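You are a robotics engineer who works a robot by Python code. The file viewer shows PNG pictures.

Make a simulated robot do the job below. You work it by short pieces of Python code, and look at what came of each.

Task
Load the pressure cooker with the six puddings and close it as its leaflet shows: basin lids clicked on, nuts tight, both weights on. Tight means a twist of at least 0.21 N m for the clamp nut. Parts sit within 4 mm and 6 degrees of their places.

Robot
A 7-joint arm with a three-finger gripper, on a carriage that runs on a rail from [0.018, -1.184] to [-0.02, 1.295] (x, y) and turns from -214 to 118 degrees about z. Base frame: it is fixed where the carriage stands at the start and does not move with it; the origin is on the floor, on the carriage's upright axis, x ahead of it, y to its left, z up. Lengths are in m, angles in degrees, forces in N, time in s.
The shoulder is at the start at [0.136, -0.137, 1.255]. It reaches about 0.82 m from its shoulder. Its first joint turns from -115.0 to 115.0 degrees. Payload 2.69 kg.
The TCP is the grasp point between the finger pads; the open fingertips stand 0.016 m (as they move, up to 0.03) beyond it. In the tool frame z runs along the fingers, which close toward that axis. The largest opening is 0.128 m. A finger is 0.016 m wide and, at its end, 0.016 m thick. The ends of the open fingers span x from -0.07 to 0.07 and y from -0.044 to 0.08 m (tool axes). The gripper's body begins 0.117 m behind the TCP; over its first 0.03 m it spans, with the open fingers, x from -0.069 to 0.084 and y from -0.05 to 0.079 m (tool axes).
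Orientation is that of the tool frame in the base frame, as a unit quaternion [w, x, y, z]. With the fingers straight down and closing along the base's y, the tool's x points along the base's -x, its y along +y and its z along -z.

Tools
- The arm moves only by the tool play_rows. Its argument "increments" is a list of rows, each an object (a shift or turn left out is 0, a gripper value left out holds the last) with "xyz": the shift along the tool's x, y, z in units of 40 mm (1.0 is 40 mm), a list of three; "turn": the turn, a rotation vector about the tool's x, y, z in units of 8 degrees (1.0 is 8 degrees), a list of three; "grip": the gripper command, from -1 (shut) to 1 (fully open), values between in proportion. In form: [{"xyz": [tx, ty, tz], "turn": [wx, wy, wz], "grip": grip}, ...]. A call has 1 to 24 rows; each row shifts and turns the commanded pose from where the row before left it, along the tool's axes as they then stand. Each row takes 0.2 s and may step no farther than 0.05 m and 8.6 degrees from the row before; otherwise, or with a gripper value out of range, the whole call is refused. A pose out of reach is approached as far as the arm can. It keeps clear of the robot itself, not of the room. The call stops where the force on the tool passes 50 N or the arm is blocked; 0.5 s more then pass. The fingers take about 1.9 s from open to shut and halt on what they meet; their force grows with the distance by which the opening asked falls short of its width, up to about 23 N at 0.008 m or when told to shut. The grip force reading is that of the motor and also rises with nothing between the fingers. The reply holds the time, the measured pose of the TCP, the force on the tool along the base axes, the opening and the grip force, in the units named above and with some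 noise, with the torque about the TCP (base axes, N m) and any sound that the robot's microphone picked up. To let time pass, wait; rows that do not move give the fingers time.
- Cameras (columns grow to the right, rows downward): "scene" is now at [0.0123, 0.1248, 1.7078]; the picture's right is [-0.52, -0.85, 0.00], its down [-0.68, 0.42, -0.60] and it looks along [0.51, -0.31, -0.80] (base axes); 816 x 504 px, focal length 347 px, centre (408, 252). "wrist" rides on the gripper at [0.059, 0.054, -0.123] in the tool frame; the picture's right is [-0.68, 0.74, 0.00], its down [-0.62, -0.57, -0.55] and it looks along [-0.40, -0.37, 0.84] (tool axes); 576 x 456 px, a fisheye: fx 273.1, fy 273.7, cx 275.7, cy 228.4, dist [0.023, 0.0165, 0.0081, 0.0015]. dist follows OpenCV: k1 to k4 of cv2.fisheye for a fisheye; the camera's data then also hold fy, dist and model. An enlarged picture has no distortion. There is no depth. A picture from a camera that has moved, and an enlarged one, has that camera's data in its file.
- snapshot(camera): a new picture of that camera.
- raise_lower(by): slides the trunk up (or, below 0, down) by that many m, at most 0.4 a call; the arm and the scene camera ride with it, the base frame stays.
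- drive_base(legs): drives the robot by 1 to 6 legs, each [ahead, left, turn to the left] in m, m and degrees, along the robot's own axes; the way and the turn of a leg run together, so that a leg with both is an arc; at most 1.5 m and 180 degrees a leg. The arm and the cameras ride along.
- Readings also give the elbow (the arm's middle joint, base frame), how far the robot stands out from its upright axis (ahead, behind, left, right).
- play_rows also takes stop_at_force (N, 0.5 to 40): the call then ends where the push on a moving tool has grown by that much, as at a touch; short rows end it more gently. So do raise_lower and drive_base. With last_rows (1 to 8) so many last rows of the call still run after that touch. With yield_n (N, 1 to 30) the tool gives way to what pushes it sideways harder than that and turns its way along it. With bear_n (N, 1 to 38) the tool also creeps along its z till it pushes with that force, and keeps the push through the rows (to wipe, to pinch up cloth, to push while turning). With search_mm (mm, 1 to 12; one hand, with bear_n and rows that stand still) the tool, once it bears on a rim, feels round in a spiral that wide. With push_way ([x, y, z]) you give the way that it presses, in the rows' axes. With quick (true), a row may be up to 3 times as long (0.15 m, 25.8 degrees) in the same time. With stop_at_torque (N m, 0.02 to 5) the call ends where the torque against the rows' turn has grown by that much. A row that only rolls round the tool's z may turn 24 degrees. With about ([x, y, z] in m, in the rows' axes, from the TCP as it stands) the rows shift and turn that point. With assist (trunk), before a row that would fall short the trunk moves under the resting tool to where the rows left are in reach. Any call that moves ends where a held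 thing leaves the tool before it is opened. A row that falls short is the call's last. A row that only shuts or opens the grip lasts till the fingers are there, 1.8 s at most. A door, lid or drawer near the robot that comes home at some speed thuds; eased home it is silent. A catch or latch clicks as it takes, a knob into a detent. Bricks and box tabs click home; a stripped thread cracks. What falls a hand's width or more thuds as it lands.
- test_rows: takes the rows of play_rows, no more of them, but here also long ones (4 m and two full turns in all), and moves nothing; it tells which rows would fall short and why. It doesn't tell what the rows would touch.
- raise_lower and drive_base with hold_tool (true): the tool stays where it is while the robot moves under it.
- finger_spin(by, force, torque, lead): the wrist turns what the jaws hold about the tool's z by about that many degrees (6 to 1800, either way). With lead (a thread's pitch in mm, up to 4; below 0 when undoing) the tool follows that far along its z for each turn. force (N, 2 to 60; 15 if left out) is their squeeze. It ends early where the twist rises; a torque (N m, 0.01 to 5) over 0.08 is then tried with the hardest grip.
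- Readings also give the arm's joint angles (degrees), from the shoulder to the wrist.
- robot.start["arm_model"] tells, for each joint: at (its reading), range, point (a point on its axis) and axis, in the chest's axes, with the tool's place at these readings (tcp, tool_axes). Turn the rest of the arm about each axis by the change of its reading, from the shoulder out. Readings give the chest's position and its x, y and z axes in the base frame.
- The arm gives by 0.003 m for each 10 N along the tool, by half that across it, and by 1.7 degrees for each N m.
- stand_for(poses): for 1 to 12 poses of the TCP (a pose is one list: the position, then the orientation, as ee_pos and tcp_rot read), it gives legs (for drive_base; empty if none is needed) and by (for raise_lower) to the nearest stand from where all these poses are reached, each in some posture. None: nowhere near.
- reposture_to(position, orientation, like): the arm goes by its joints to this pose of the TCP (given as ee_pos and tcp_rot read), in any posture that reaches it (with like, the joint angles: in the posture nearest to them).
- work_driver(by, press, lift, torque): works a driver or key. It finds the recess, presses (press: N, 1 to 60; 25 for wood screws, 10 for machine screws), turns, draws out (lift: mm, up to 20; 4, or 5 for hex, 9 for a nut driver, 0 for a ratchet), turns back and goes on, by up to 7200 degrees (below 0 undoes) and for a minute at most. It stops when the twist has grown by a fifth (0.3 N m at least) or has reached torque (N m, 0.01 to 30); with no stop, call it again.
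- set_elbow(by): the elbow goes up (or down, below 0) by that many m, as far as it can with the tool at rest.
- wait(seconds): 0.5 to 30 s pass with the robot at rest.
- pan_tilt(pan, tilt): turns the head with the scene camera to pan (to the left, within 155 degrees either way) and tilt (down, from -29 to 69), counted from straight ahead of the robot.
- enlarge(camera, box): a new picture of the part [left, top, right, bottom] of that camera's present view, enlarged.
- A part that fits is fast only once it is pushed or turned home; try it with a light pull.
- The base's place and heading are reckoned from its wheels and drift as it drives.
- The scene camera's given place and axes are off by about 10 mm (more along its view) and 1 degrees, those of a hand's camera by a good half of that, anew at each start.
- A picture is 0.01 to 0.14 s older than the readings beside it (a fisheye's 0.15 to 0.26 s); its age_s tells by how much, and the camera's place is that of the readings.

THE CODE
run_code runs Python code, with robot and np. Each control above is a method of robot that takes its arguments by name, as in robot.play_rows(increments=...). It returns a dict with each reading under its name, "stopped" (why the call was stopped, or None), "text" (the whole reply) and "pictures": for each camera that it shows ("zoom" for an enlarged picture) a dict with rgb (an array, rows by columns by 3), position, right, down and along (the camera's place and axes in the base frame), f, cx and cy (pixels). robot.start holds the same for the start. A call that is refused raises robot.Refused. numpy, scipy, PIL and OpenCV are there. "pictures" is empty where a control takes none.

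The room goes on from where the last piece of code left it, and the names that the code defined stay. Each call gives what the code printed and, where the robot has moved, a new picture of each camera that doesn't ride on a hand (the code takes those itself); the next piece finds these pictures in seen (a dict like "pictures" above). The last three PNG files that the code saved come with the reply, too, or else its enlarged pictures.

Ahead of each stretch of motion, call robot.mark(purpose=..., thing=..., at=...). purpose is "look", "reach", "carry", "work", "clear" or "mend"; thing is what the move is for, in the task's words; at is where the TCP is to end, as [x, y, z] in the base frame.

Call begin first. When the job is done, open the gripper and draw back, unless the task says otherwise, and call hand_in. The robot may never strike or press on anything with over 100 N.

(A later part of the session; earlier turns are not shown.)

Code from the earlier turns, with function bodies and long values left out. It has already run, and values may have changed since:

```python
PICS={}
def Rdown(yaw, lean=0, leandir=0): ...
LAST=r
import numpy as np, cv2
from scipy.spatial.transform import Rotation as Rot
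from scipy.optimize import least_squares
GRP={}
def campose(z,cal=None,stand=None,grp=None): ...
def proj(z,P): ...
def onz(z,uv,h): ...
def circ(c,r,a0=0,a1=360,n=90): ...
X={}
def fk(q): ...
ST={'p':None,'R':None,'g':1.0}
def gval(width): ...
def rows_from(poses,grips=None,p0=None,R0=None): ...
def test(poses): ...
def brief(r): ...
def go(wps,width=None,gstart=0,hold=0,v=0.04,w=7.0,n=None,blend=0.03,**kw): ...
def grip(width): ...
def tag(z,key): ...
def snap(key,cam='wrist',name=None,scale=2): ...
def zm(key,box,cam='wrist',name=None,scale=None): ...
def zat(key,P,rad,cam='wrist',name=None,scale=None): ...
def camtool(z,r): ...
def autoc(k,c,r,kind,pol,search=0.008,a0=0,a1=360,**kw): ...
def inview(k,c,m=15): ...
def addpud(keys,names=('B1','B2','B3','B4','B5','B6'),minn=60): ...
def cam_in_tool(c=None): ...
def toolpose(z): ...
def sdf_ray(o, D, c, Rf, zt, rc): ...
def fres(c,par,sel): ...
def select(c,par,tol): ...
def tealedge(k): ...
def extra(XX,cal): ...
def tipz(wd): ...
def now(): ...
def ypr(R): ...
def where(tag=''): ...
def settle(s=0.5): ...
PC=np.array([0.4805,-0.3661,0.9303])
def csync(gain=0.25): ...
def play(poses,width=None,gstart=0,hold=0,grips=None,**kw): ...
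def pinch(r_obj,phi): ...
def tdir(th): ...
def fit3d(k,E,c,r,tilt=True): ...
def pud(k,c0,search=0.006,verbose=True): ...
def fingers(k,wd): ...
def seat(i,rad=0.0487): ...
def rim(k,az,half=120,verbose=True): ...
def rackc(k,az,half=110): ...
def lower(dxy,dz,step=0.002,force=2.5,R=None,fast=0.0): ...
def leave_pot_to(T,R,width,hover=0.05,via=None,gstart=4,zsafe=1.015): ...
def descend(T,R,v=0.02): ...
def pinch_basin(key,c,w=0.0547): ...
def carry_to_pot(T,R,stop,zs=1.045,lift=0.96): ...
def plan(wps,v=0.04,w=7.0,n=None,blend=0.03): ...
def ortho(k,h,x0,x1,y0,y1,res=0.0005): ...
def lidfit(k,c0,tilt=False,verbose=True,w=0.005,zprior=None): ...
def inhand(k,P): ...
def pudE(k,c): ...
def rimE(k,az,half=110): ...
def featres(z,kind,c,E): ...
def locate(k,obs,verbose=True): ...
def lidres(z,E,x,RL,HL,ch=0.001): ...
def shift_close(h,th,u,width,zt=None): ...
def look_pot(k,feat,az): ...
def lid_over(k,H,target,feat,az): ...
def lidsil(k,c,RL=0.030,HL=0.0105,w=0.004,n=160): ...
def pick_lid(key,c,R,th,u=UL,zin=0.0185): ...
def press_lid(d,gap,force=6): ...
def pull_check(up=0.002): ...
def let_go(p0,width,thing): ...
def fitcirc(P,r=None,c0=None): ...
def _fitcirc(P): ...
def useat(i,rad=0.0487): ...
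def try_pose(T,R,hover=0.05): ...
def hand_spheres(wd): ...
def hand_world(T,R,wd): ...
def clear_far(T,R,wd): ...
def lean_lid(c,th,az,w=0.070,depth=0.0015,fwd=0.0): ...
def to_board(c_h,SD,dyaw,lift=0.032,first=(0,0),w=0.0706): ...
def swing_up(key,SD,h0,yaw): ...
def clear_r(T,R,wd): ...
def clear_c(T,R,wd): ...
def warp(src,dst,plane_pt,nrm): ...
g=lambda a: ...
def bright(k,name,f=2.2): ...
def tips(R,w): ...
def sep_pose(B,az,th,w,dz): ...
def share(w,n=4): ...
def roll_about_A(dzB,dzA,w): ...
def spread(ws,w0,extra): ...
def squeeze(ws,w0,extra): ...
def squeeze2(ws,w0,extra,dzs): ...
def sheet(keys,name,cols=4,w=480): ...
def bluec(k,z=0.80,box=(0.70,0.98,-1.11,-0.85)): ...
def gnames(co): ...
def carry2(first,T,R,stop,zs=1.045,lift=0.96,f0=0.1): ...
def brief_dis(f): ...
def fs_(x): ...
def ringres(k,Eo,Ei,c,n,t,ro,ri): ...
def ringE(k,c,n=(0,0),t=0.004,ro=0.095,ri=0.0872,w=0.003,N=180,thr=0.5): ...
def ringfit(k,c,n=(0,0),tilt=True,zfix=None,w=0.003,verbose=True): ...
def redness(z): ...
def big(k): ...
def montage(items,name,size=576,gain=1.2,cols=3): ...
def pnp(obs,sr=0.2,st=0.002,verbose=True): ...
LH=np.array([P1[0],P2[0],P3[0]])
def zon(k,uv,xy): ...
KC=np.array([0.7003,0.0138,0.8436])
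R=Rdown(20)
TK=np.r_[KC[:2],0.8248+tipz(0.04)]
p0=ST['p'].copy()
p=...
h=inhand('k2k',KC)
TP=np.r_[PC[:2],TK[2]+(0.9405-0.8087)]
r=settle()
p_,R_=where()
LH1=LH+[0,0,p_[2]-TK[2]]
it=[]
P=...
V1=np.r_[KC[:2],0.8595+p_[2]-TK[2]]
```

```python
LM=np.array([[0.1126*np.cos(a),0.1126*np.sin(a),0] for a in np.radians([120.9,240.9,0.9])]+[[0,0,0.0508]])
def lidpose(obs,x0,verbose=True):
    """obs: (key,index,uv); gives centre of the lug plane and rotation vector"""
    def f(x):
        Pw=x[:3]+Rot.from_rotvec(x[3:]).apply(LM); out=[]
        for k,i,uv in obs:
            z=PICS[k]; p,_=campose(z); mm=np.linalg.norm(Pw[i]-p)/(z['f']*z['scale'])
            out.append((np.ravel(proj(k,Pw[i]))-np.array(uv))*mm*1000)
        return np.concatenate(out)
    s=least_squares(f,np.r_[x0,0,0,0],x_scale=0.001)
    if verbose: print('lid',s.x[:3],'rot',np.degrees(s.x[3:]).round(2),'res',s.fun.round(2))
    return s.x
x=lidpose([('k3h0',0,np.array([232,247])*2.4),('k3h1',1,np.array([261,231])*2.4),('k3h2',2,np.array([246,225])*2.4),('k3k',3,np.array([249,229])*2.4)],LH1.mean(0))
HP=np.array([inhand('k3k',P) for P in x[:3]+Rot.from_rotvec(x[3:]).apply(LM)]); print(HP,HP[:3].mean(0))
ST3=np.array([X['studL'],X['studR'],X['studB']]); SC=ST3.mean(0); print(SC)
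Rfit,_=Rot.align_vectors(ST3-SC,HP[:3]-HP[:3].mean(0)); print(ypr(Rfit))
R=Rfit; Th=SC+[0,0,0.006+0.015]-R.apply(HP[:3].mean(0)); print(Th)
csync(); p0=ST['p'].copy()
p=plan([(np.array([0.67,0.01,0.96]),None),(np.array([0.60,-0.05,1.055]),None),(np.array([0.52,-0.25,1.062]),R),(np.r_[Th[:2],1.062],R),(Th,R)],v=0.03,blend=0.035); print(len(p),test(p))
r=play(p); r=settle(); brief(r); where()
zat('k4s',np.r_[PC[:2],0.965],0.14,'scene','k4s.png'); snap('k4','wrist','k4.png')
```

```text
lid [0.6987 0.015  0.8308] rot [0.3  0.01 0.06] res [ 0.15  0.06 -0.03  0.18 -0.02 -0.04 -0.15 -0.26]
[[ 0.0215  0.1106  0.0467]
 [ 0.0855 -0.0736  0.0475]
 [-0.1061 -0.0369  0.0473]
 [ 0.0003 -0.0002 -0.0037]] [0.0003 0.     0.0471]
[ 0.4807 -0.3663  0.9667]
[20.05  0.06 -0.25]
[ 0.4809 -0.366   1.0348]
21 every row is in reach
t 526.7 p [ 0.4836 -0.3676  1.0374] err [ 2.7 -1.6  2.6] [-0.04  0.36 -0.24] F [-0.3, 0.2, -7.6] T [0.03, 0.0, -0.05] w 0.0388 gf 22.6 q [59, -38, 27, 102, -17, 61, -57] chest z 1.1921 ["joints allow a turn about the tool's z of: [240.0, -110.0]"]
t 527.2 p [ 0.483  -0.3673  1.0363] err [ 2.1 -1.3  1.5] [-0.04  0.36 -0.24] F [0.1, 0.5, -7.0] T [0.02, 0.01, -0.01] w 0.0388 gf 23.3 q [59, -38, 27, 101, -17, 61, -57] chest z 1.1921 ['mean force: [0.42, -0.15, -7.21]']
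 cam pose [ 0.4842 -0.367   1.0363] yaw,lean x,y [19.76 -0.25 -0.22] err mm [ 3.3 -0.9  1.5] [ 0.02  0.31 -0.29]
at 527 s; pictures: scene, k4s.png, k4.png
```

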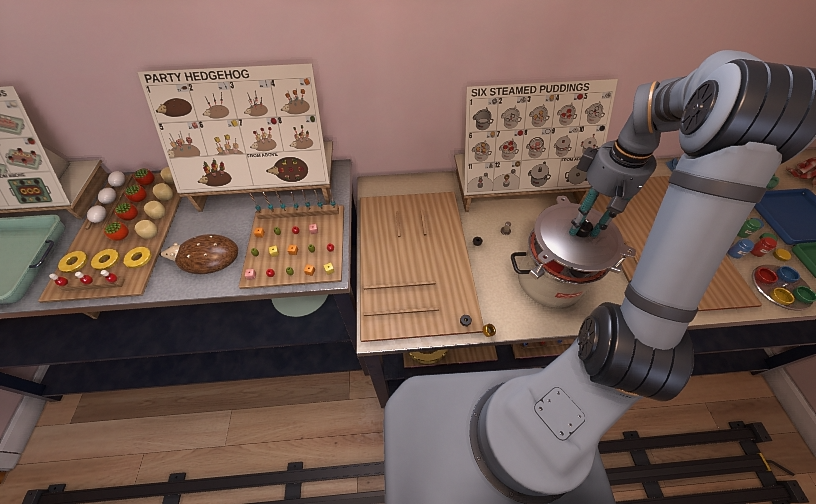

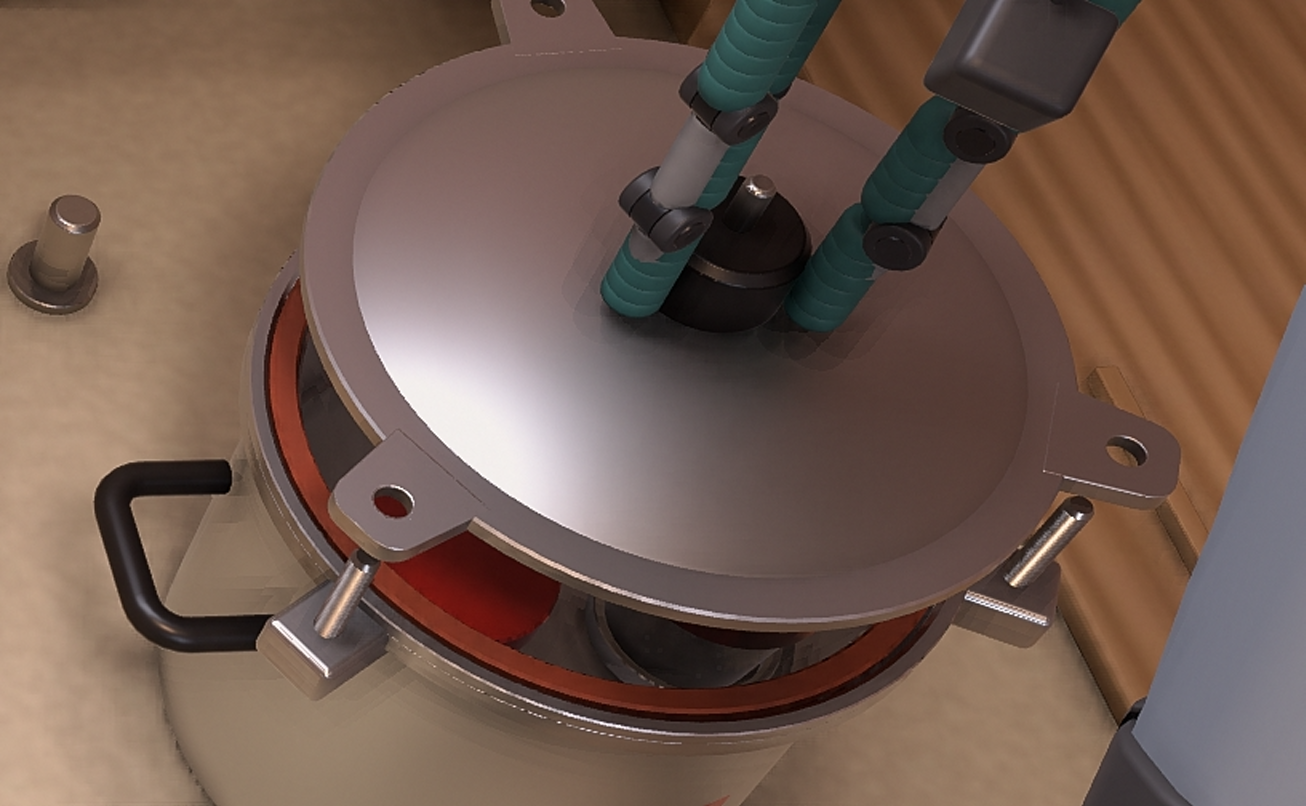

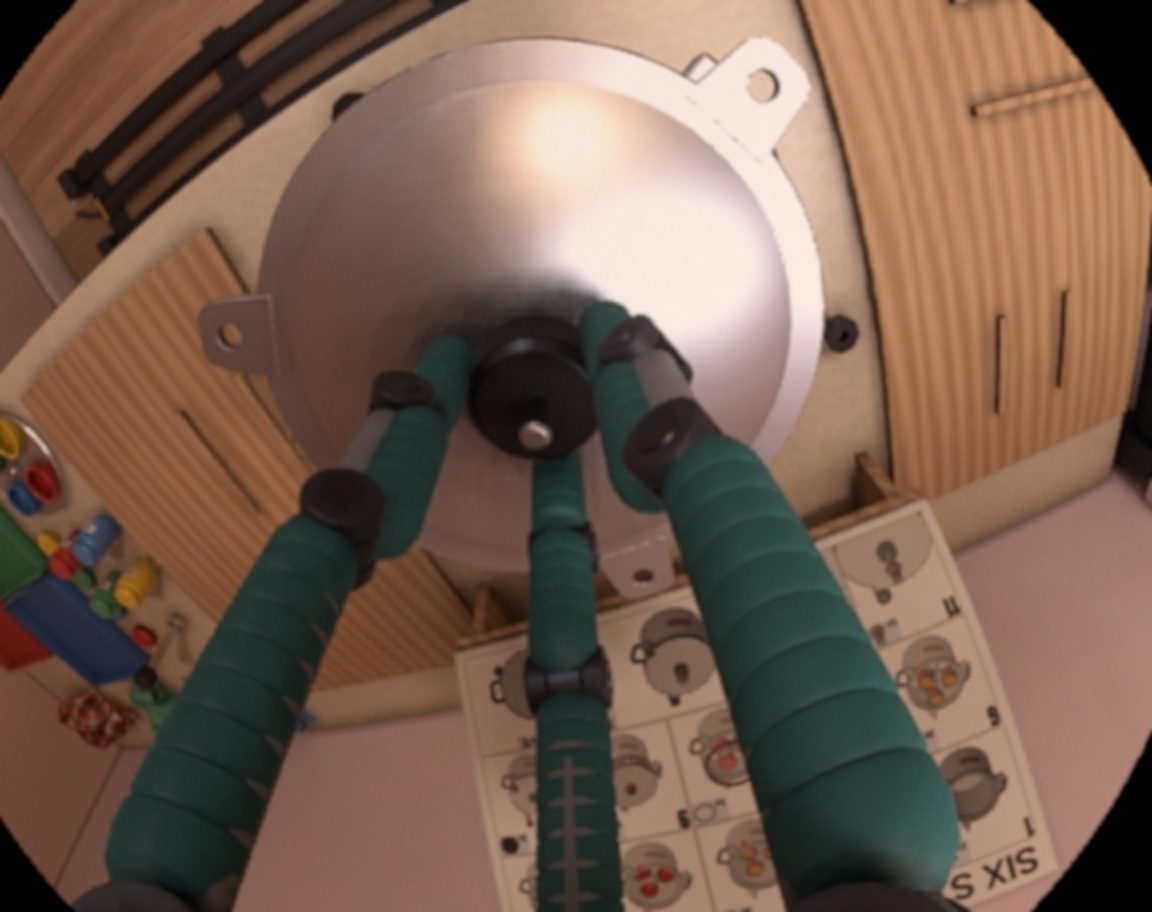

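```python
p_,R_=toolpose('k4'); HW=p_+R_.apply(HP); print(HW)
it=[]
for i,n_ in enumerate(('studL','studR','studB')):
    zat('k4s%d'%i,0.5*(HW[i]+X[n_]),0.02,'scene'); it.append(('k4s%d'%i,[circ(HW[i],0.005,n=40),circ(X[n_],0.003,n=30),circ(np.r_[X[n_][:2],0.929],0.004,n=30)],[]))
zat('k4s3',HW[3],0.02,'scene'); it.append(('k4s3',[circ(HW[3],0.003,n=40)],[]))
montage(it,'a.png',cols=2,size=816)
it=[]
for i in range(4): zat('k4h%d'%i,HW[i],0.016); it.append(('k4h%d'%i,[circ(HW[i],0.005 if i<3 else 0.003,n=40)],[]))
montage(it,'b.png',cols=4,size=480)
```

```text
[[ 0.4265 -0.2703  0.9895]
 [ 0.4284 -0.4653  0.9895]
 [ 0.5963 -0.3661  0.9885]
 [ 0.484  -0.3672  1.04  ]]
at 527 s; pictures: a.png, b.png
```

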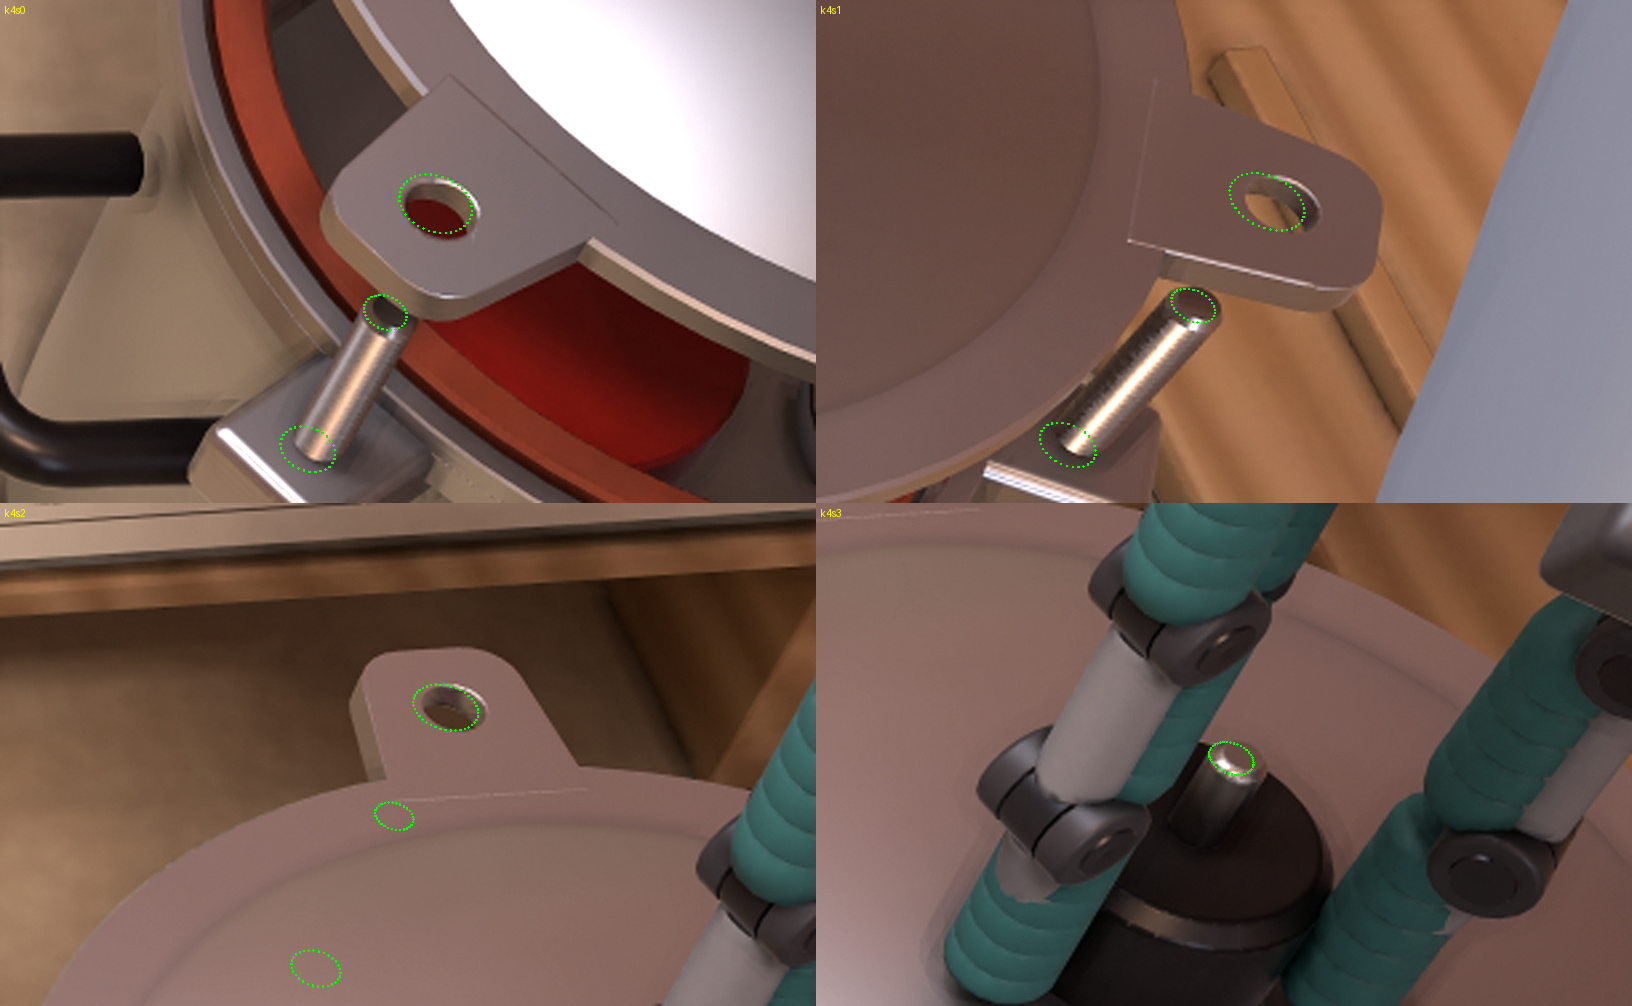

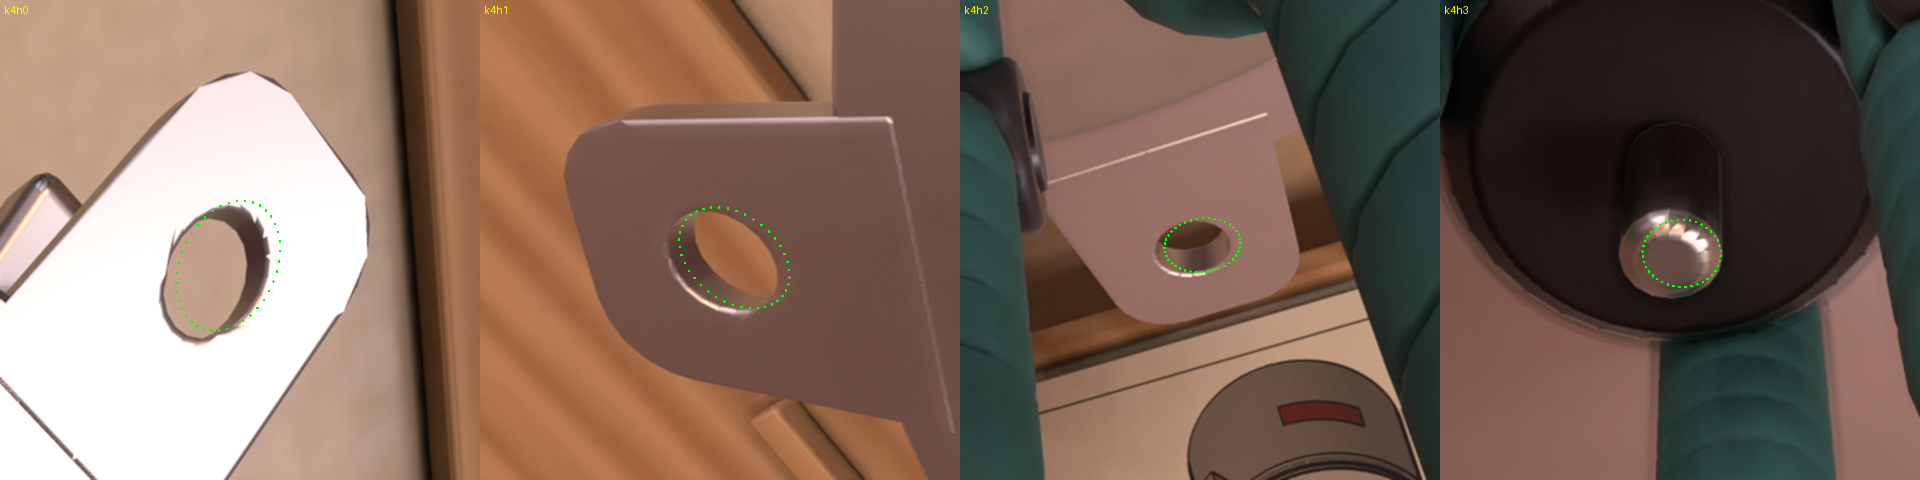

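```python
pnp([('k4s0',X['studL'],np.array([389,312])*1.6),('k4s1',X['studR'],np.array([379,304])*1.6)],sr=0.05,st=0.0005)
xs_=lidpose([('k4s0',0,np.array([442,208])*1.6),('k4s1',1,np.array([466,204])*1.6),('k4s2',2,np.array([452,205])*1.6),('k4s3',3,np.array([421,256])*1.6)],HW[:3].mean(0))
xw_=lidpose([('k4h0',0,np.array([215,274])*2.4),('k4h1',1,np.array([244,262])*2.4),('k4h2',2,np.array([232,248])*2.4),('k4h3',3,np.array([230,261])*2.4)],HW[:3].mean(0))
for z_ in (0.988,0.989,0.990):
    Q=np.array([onz('k4s0',np.array([442,208])*1.6,z_),onz('k4s1',np.array([466,204])*1.6,z_),onz('k4s2',np.array([452,205])*1.6,z_-0.0008)])
    print(z_,((Q-ST3)*1000).round(1)[:,:2].tolist())
print((xs_[:3]-SC)*1000,(xw_[:3]-SC)*1000)
```

```text
pose fix [ 0.02 -0.   -0.02] [-0.08  0.34  0.15] res mm [-0.14 -0.05  0.1   0.05]
lid [ 0.481 -0.366  0.992] rot [-0.24  0.48 -0.37] res [-0.2   0.06 -0.08 -0.15  0.    0.1   0.27 -0.  ]
lid [ 0.4837 -0.3684  0.9891] rot [-0.09  0.37 -0.38] res [ 0.09  0.08 -0.05  0.08  0.07 -0.05 -0.13 -0.16]
0.988 [[3.5, -2.1], [2.7, -2.8], [4.1, -3.0]]
0.989 [[2.8, -1.6], [2.1, -2.0], [3.2, -2.4]]
0.99 [[2.2, -1.0], [1.5, -1.2], [2.3, -1.7]]
[ 0.3348  0.3067 25.3584] [ 3.0728 -2.1503 22.4594]
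at 527 s; pictures: none, as the robot has not moved
```

```python
csync(0.0); R=Rot.from_rotvec(np.radians([0.1,-0.35,0.37]))*ST['R']; p0=ST['p'].copy(); d=np.array([-0.0016,0.0011,0])
r=play([(p0+d*0.5-[0,0,0.004],R),(p0+d-[0,0,0.008],R),(p0+d-[0,0,0.012],R),(p0+d-[0,0,0.015],R)],stop_at_force=4); r=settle(); brief(r); where()
def lidlook(t):
    snap(t,'wrist'); p_,R_=toolpose(t); HW=p_+R_.apply(HP)+[0,-0.001,0]; print(HW.round(4).tolist())
    it=[]
    for i,n_ in enumerate(('studL','studR','studB')):
        zat(t+'h%d'%i,HW[i],0.011); it.append((t+'h%d'%i,[circ(X[n_],0.003,n=24)],[]))
    montage(it,'b.png',cols=3,size=576,gain=1.0); it=[]
    for i,n_ in enumerate(('studL','studR','studB')):
        zat(t+'s%d'%i,0.5*(HW[i]+X[n_]),0.02,'scene'); it.append((t+'s%d'%i,[circ(X[n_],0.003,n=24)],[]))
    zat(t+'s3',HW[3],0.02,'scene'); it.append((t+'s3',[],[]))
    montage(it,'a.png',cols=2,size=816); return HW
HW=lidlook('k5')
```

```text
t 528.5 p [ 0.4806 -0.3669  1.0205] err [-2.  -1.  -0.8] [-0.15  0.13 -0.27] F [-0.5, -0.3, -6.6] T [-0.02, 0.01, 0.02] w 0.0388 gf 23.2 q [59, -39, 28, 104, -15, 56, -56] chest z 1.1921 ["joints allow a turn about the tool's z of: [240.0, -110.0]"]
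t 529.0 p [ 0.4811 -0.3665  1.0205] err [-1.5 -0.6 -0.8] [-0.04  0.15 -0.14] F [-0.4, 0.1, -8.1] T [0.03, -0.04, -0.01] w 0.0388 gf 23.0 q [59, -39, 28, 104, -15, 56, -56] chest z 1.1921 ['mean force: [0.18, 0.04, -7.01]']
 cam pose [ 0.4817 -0.3645  1.0209] yaw,lean x,y [20.22  0.26 -0.35] err mm [-1.   1.3 -0.4] [-0.21  0.15 -0.2 ]
[[0.4235, -0.2694, 0.9734], [0.4271, -0.4644, 0.9738], [0.5942, -0.3638, 0.9742], [0.4814, -0.3658, 1.0246]]
at 529 s; pictures: scene, b.png, a.png
```

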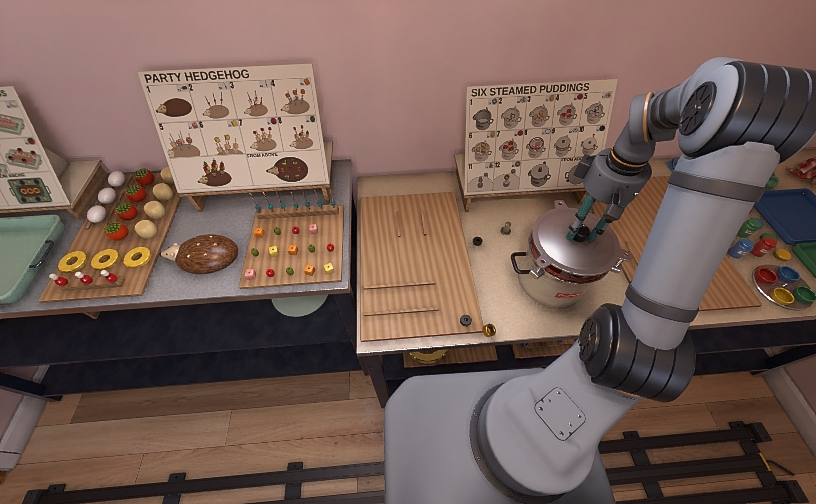

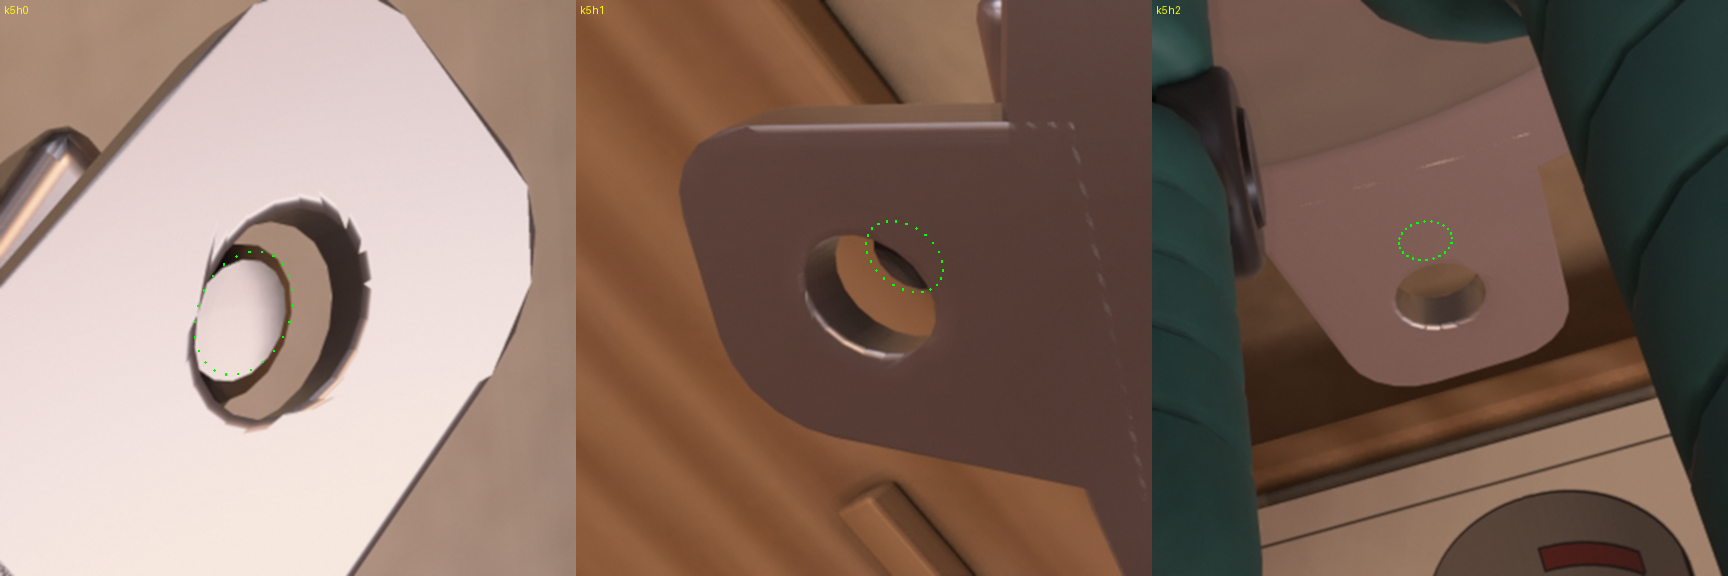

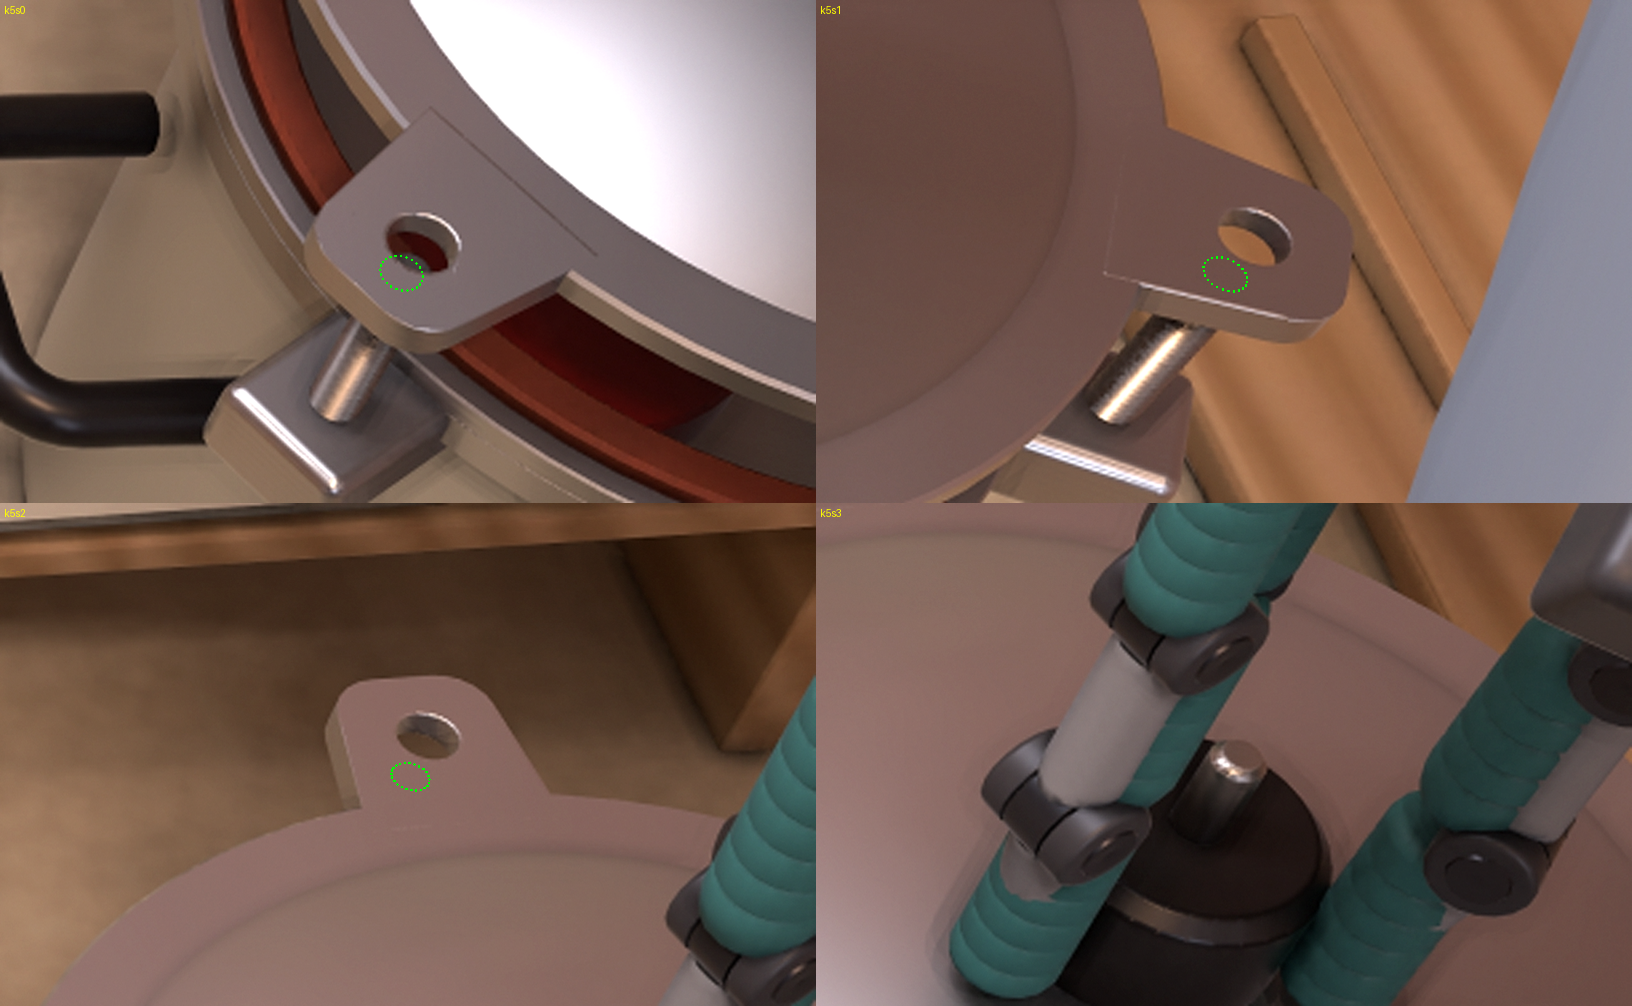

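```python
CA=onz('k4s0',np.array([222,430])*1.6,0.930); CB=onz('k4s1',np.array([172,466])*1.6,0.930)
def mmres(k,P,uv):
    z=PICS[k]; p,_=campose(z); return (np.ravel(proj(k,np.array(P)))-np.array(uv))*np.linalg.norm(np.array(P)-p)/(z['f']*z['scale'])*1000
gw=PICS['k5h0']['grp']; gs=PICS['k5s0']['grp']
def f_(x):
    GRP[gw]=x[6:12]; GRP[gs]=x[12:18]; Pw=x[:3]+Rot.from_rotvec(x[3:6]).apply(LM)
    o=[mmres('k5h0',Pw[0],(558,626)),mmres('k5h1',Pw[1],(586,592)),mmres('k5h2',Pw[2],(578,590)),mmres('k5h0',X['studL'],(478,640)),
       mmres('k5s0',Pw[0],np.array([424,243])*1.6),mmres('k5s1',Pw[1],np.array([439,237])*1.6),mmres('k5s2',Pw[2],np.array([429,232])*1.6),mmres('k5s3',Pw[3],np.array([422,252])*1.6),
       mmres('k5s0',CA,np.array([237,391])*1.6),mmres('k5s1',CB,np.array([213,440])*1.6)]
    e=[(np.linalg.norm((onz('k5h1',np.array(uv)*2,0.9657)-X['studR'])[:2])-0.004)*1000*0.5 for uv in ((299,250),(324,277),(351,289))]
    return np.r_[np.concatenate(o)/0.15,np.array(e)/0.15,x[6:9]/np.radians(0.25),x[9:12]/0.002,x[12:15]/np.radians(0.05),x[15:18]/0.0005]
s=least_squares(f_,np.r_[HW[:3].mean(0),np.zeros(15)],x_scale=0.001); f_(s.x)
Pw=s.x[:3]+Rot.from_rotvec(s.x[3:6]).apply(LM); print(((Pw[:3]-ST3)*1000).round(2),np.degrees(s.x[3:6]).round(2),s.fun.round(1))
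```

```text
[[ 0.51 -0.26  7.41]
 [ 1.52  0.68  8.7 ]
 [ 1.19  0.9   8.4 ]] [-0.4  -0.12  0.24] [ 1.   0.4  0.7 -0.2 -0.3 -0.  -1.  -0.6 -0.7 -0.5  0.8 -2.4 -0.4  0.5  1.8  3.3  3.   1.  -3.9 -1.5 -1.  -0.6  0.1 -0.2  0.4  0.7  0.2  0.1  0.6
  0.1  0.3  2.5  0.9 -1.9 -2.4]
at 529 s; pictures: none, as the robot has not moved
```

```python
R=Rot.from_rotvec(np.radians([0.3,0.1,-0.2]))*ST['R']; p0=ST['p'].copy(); d=np.array([-0.0009,-0.0006,0])
zs=[0.0005,0.002,0.004,0.006,0.009,0.013,0.017,0.021,0.025,0.029,0.032,0.034,0.036,0.038]
r=play([(p0+d-[0,0,z],R) for z in zs],stop_at_force=5); r=settle(); brief(r); where()
zat('k6s',np.r_[PC[:2],0.95],0.14,'scene','k6s.png'); snap('k6','wrist','k6.png')
```

```text
t 532.1 p [ 0.4811 -0.3679  0.9899] err [-0.6 -1.4  6.6] [ 0.11  0.13 -0.07] F [-0.2, 0.7, -4.7] T [-0.08, -0.05, -0.01] w 0.0388 gf 22.9 q [60, -39, 32, 106, -13, 49, -54] chest z 1.1921 ["joints allow a turn about the tool's z of: [240.0, -120.0]", "stopped in row 13: the force on the tool changed by as much as was asked; the commanded pose now lies on the row's line, as far along as the tool got"]
STOPPED stopped in row 13: the force on the tool changed by as much as was asked; the commanded pose now lies on the row's line, as far along as the tool got
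t 532.6 p [ 0.481 -0.368  0.99 ] err [ 0.8 -2.4  0.6] [0.02 0.04 0.08] F [1.0, 0.3, -6.0] T [-0.08, 0.02, -0.03] w 0.0388 gf 22.9 q [60, -39, 32, 106, -13, 49, -54] chest z 1.1921 ['mean force: [0.94, 0.3, -5.9]']
 cam pose [ 0.4801 -0.3656  0.9894] yaw,lean x,y [20.24  0.21  0.12] err mm [-0.1 -0.   0. ] [-0.02  0.04  0.03]
at 533 s; pictures: scene, k6s.png, k6.png
```

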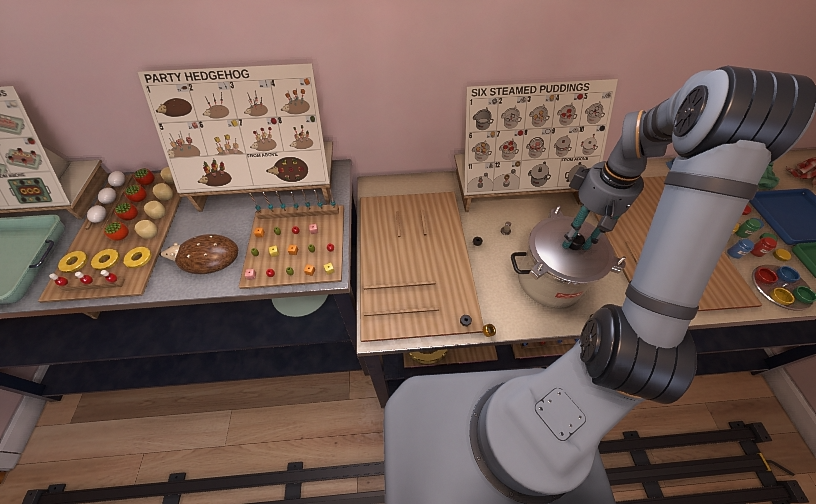

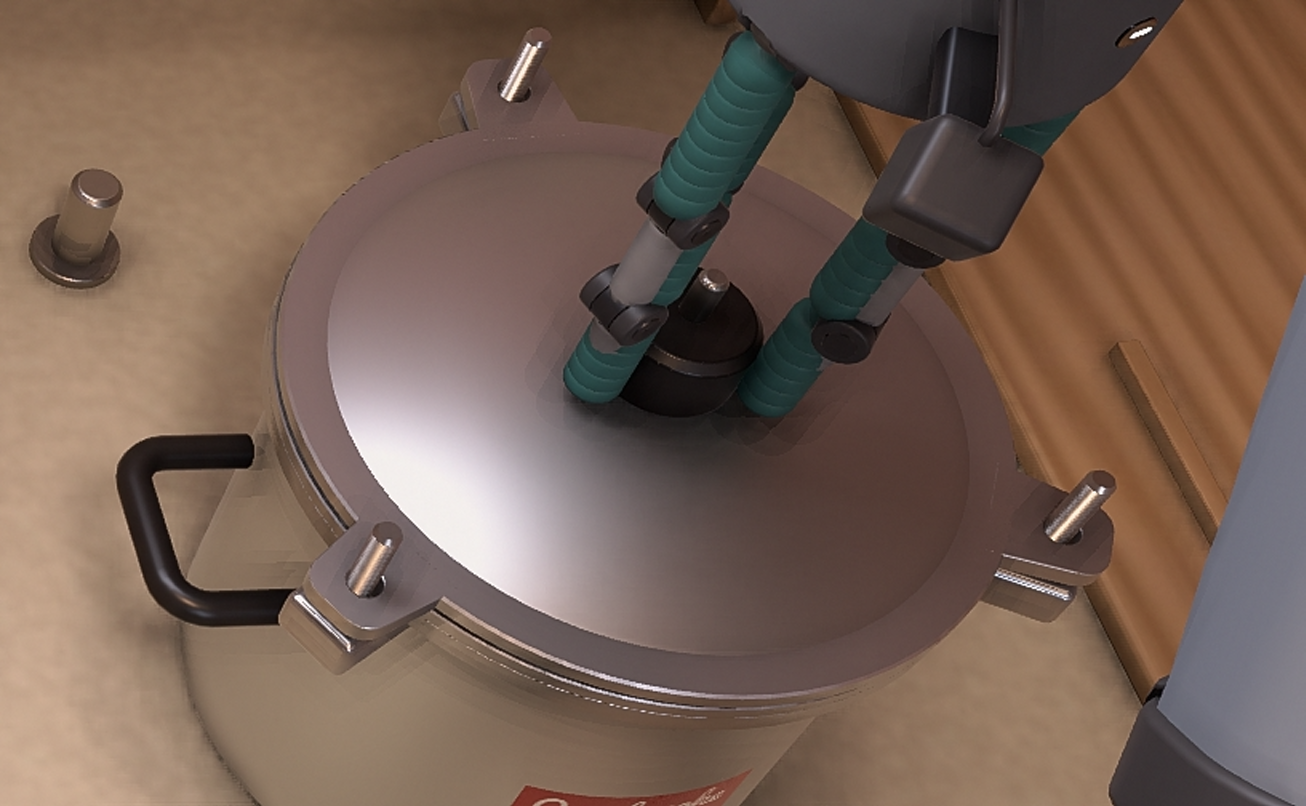

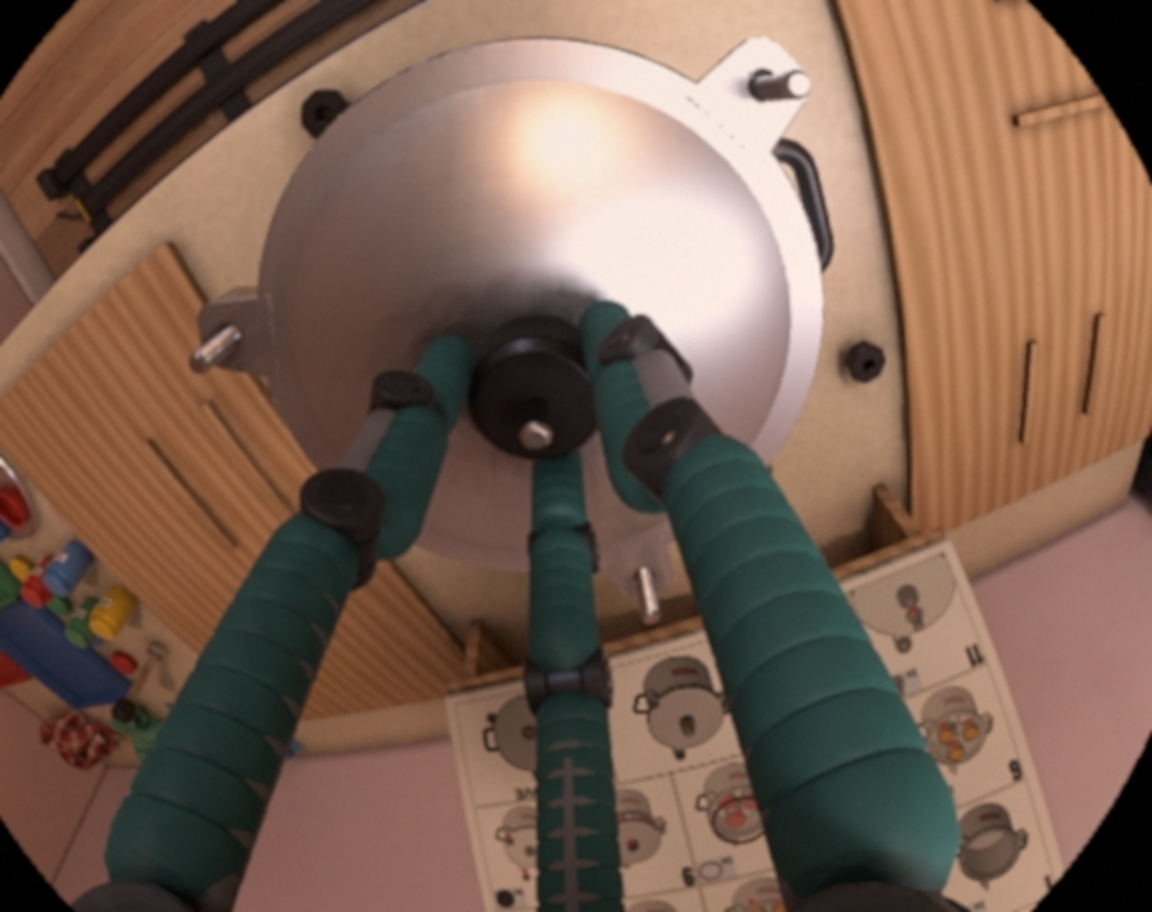

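```python
p0=ST['p'].copy(); R=ST['R']
r=play([(p0-[0,0,0.0015],R),(p0-[0,0,0.003],R)]); r=settle(); brief(r); where()
zat('k7a',np.array([0.41,-0.30,0.936]),0.04,'scene','k7a.png')
it=[]
for i,n_ in enumerate(('studL','studR','studB')):
    zat('k7h%d'%i,X[n_]-[0,0,0.012],0.022); it.append(('k7h%d'%i,[circ(X[n_],0.003,n=24),circ(np.r_[X[n_][:2],0.942],0.005,n=40)],[]))
montage(it,'b.png',cols=3,size=576,gain=1.0)
```

```text
t 533.2 p [ 0.481  -0.368   0.9899] err [ 0.8 -2.4  3.5] [0.02 0.04 0.08] F [0.0, -1.5, 3.1] T [-0.17, 0.12, -0.13] w 0.0388 gf 23.0 q [60, -39, 32, 106, -13, 49, -54] chest z 1.1926 ["joints allow a turn about the tool's z of: [240.0, -120.0]"]
t 533.7 p [ 0.481  -0.3679  0.9899] err [ 0.8 -2.3  3.5] [0.02 0.04 0.08] F [0.5, -1.7, 1.8] T [-0.07, -0.12, 0.0] w 0.0388 gf 23.3 q [60, -39, 32, 106, -13, 49, -54] chest z 1.1925 ['mean force: [-0.31, -2.0, 2.35]']
 cam pose [ 0.4801 -0.3656  0.9894] yaw,lean x,y [20.23  0.2   0.1 ] err mm [-0.2  0.   3. ] [-0.03  0.05  0.02]
at 534 s; pictures: scene, k7a.png, b.png
```

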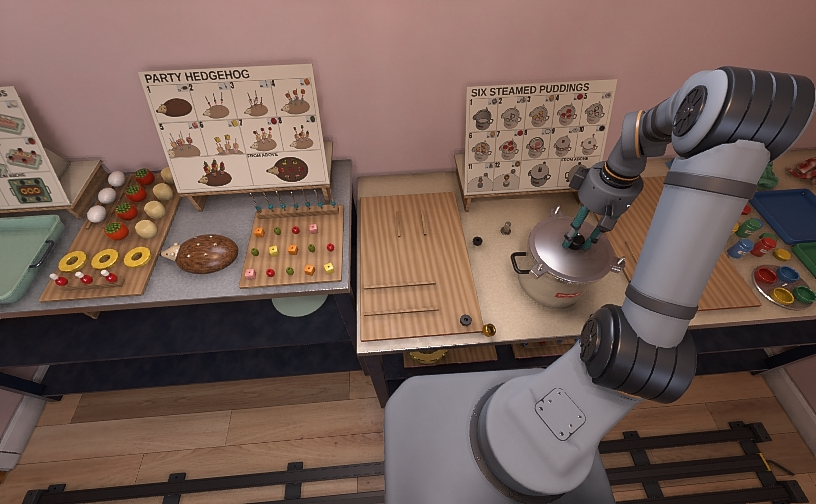

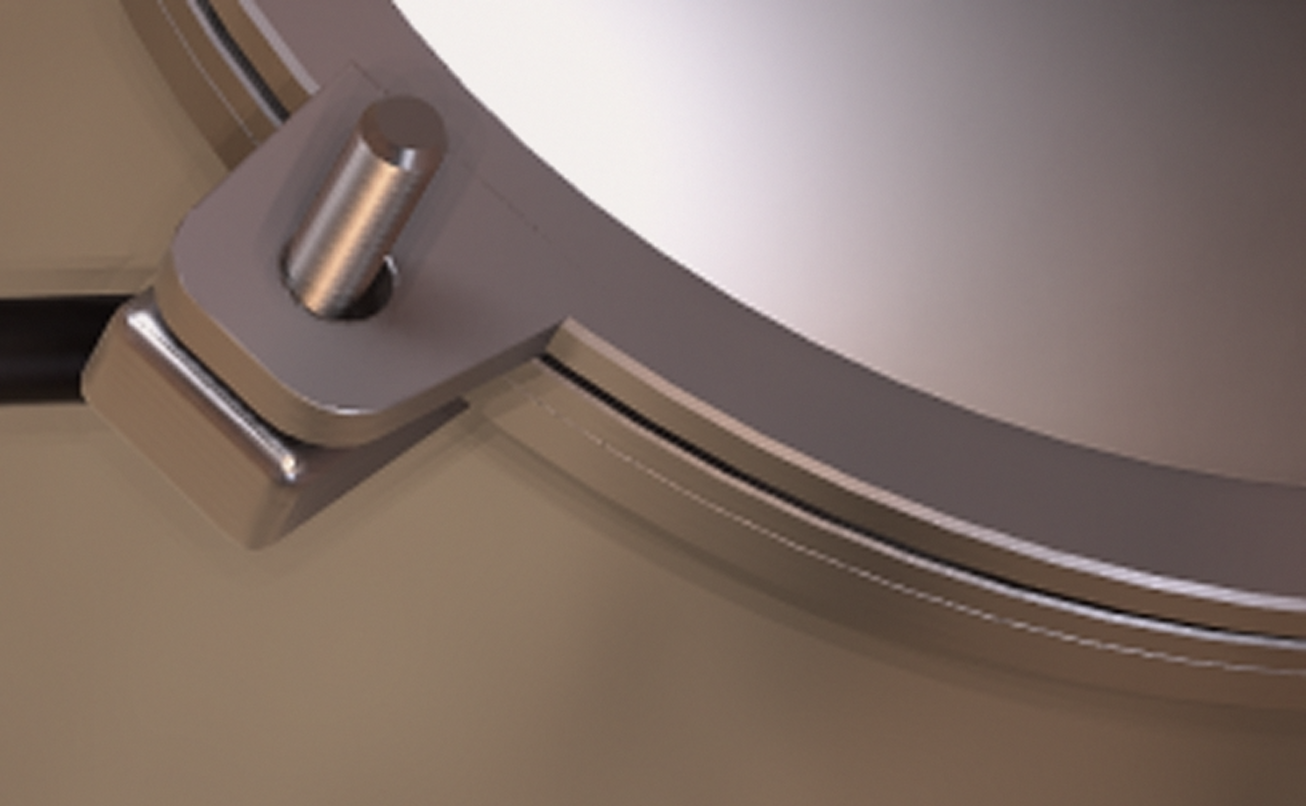

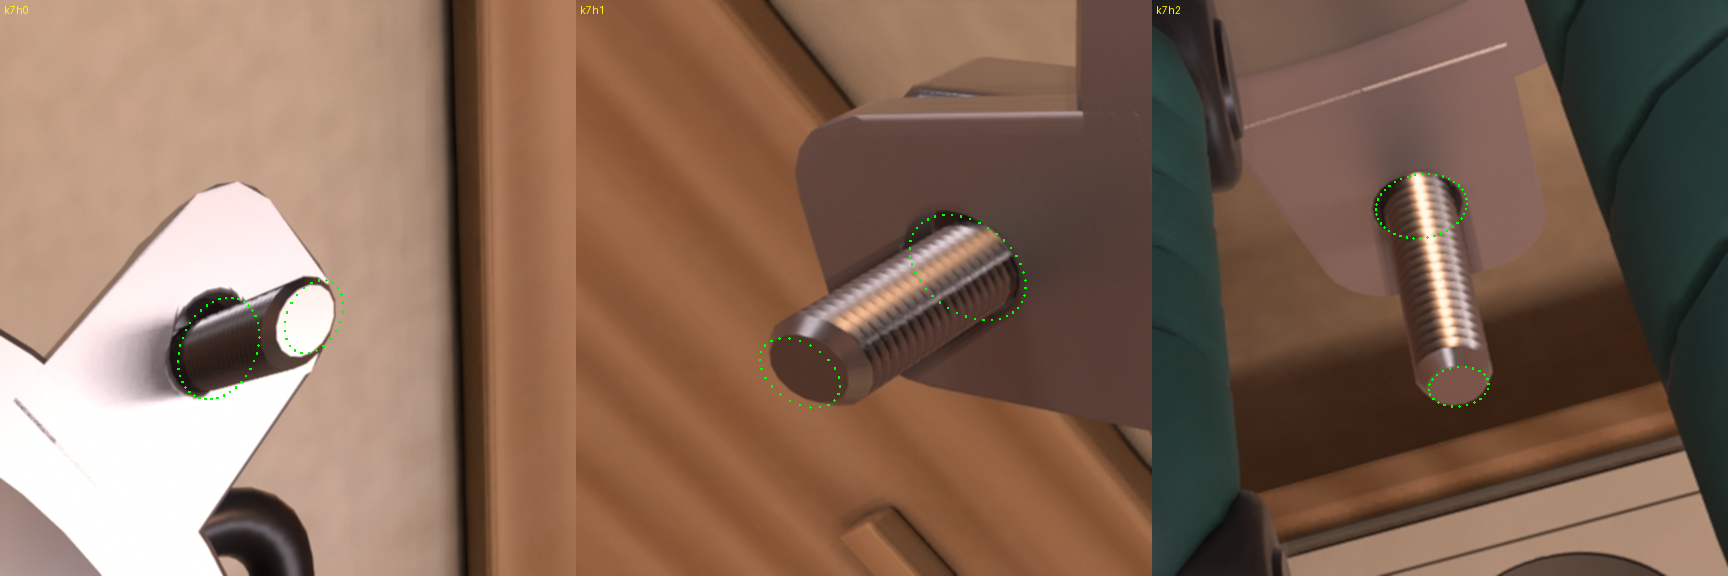

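```python
for n_ in ('nutA','nutB','nutC'): zat('s2'+n_,X[n_]-[0,0,0.008],0.022,'scene')
zat('s2wt',X['weight']-[0,0,0.02],0.028,'scene'); zat('s2wr',X['wring']-[0,0,0.008],0.025,'scene')
montage([('s2'+n_,[circ(X[n_],0.004,n=24)],[]) for n_ in ('nutA','nutB','nutC')]+[('s1nC',[circ(X['nutC'],0.004,n=24)],[])],'a.png',cols=2,size=816,gain=1.9)
montage([('s2wt',[circ(X['weight'],0.006,n=24)],[]),('s2wr',[circ(X['wring'],0.01,n=24)],[]),('s1nA',[],[])],'b.png',cols=2,size=816,gain=1.4)
```

```text
at 534 s; pictures: a.png, b.png
```

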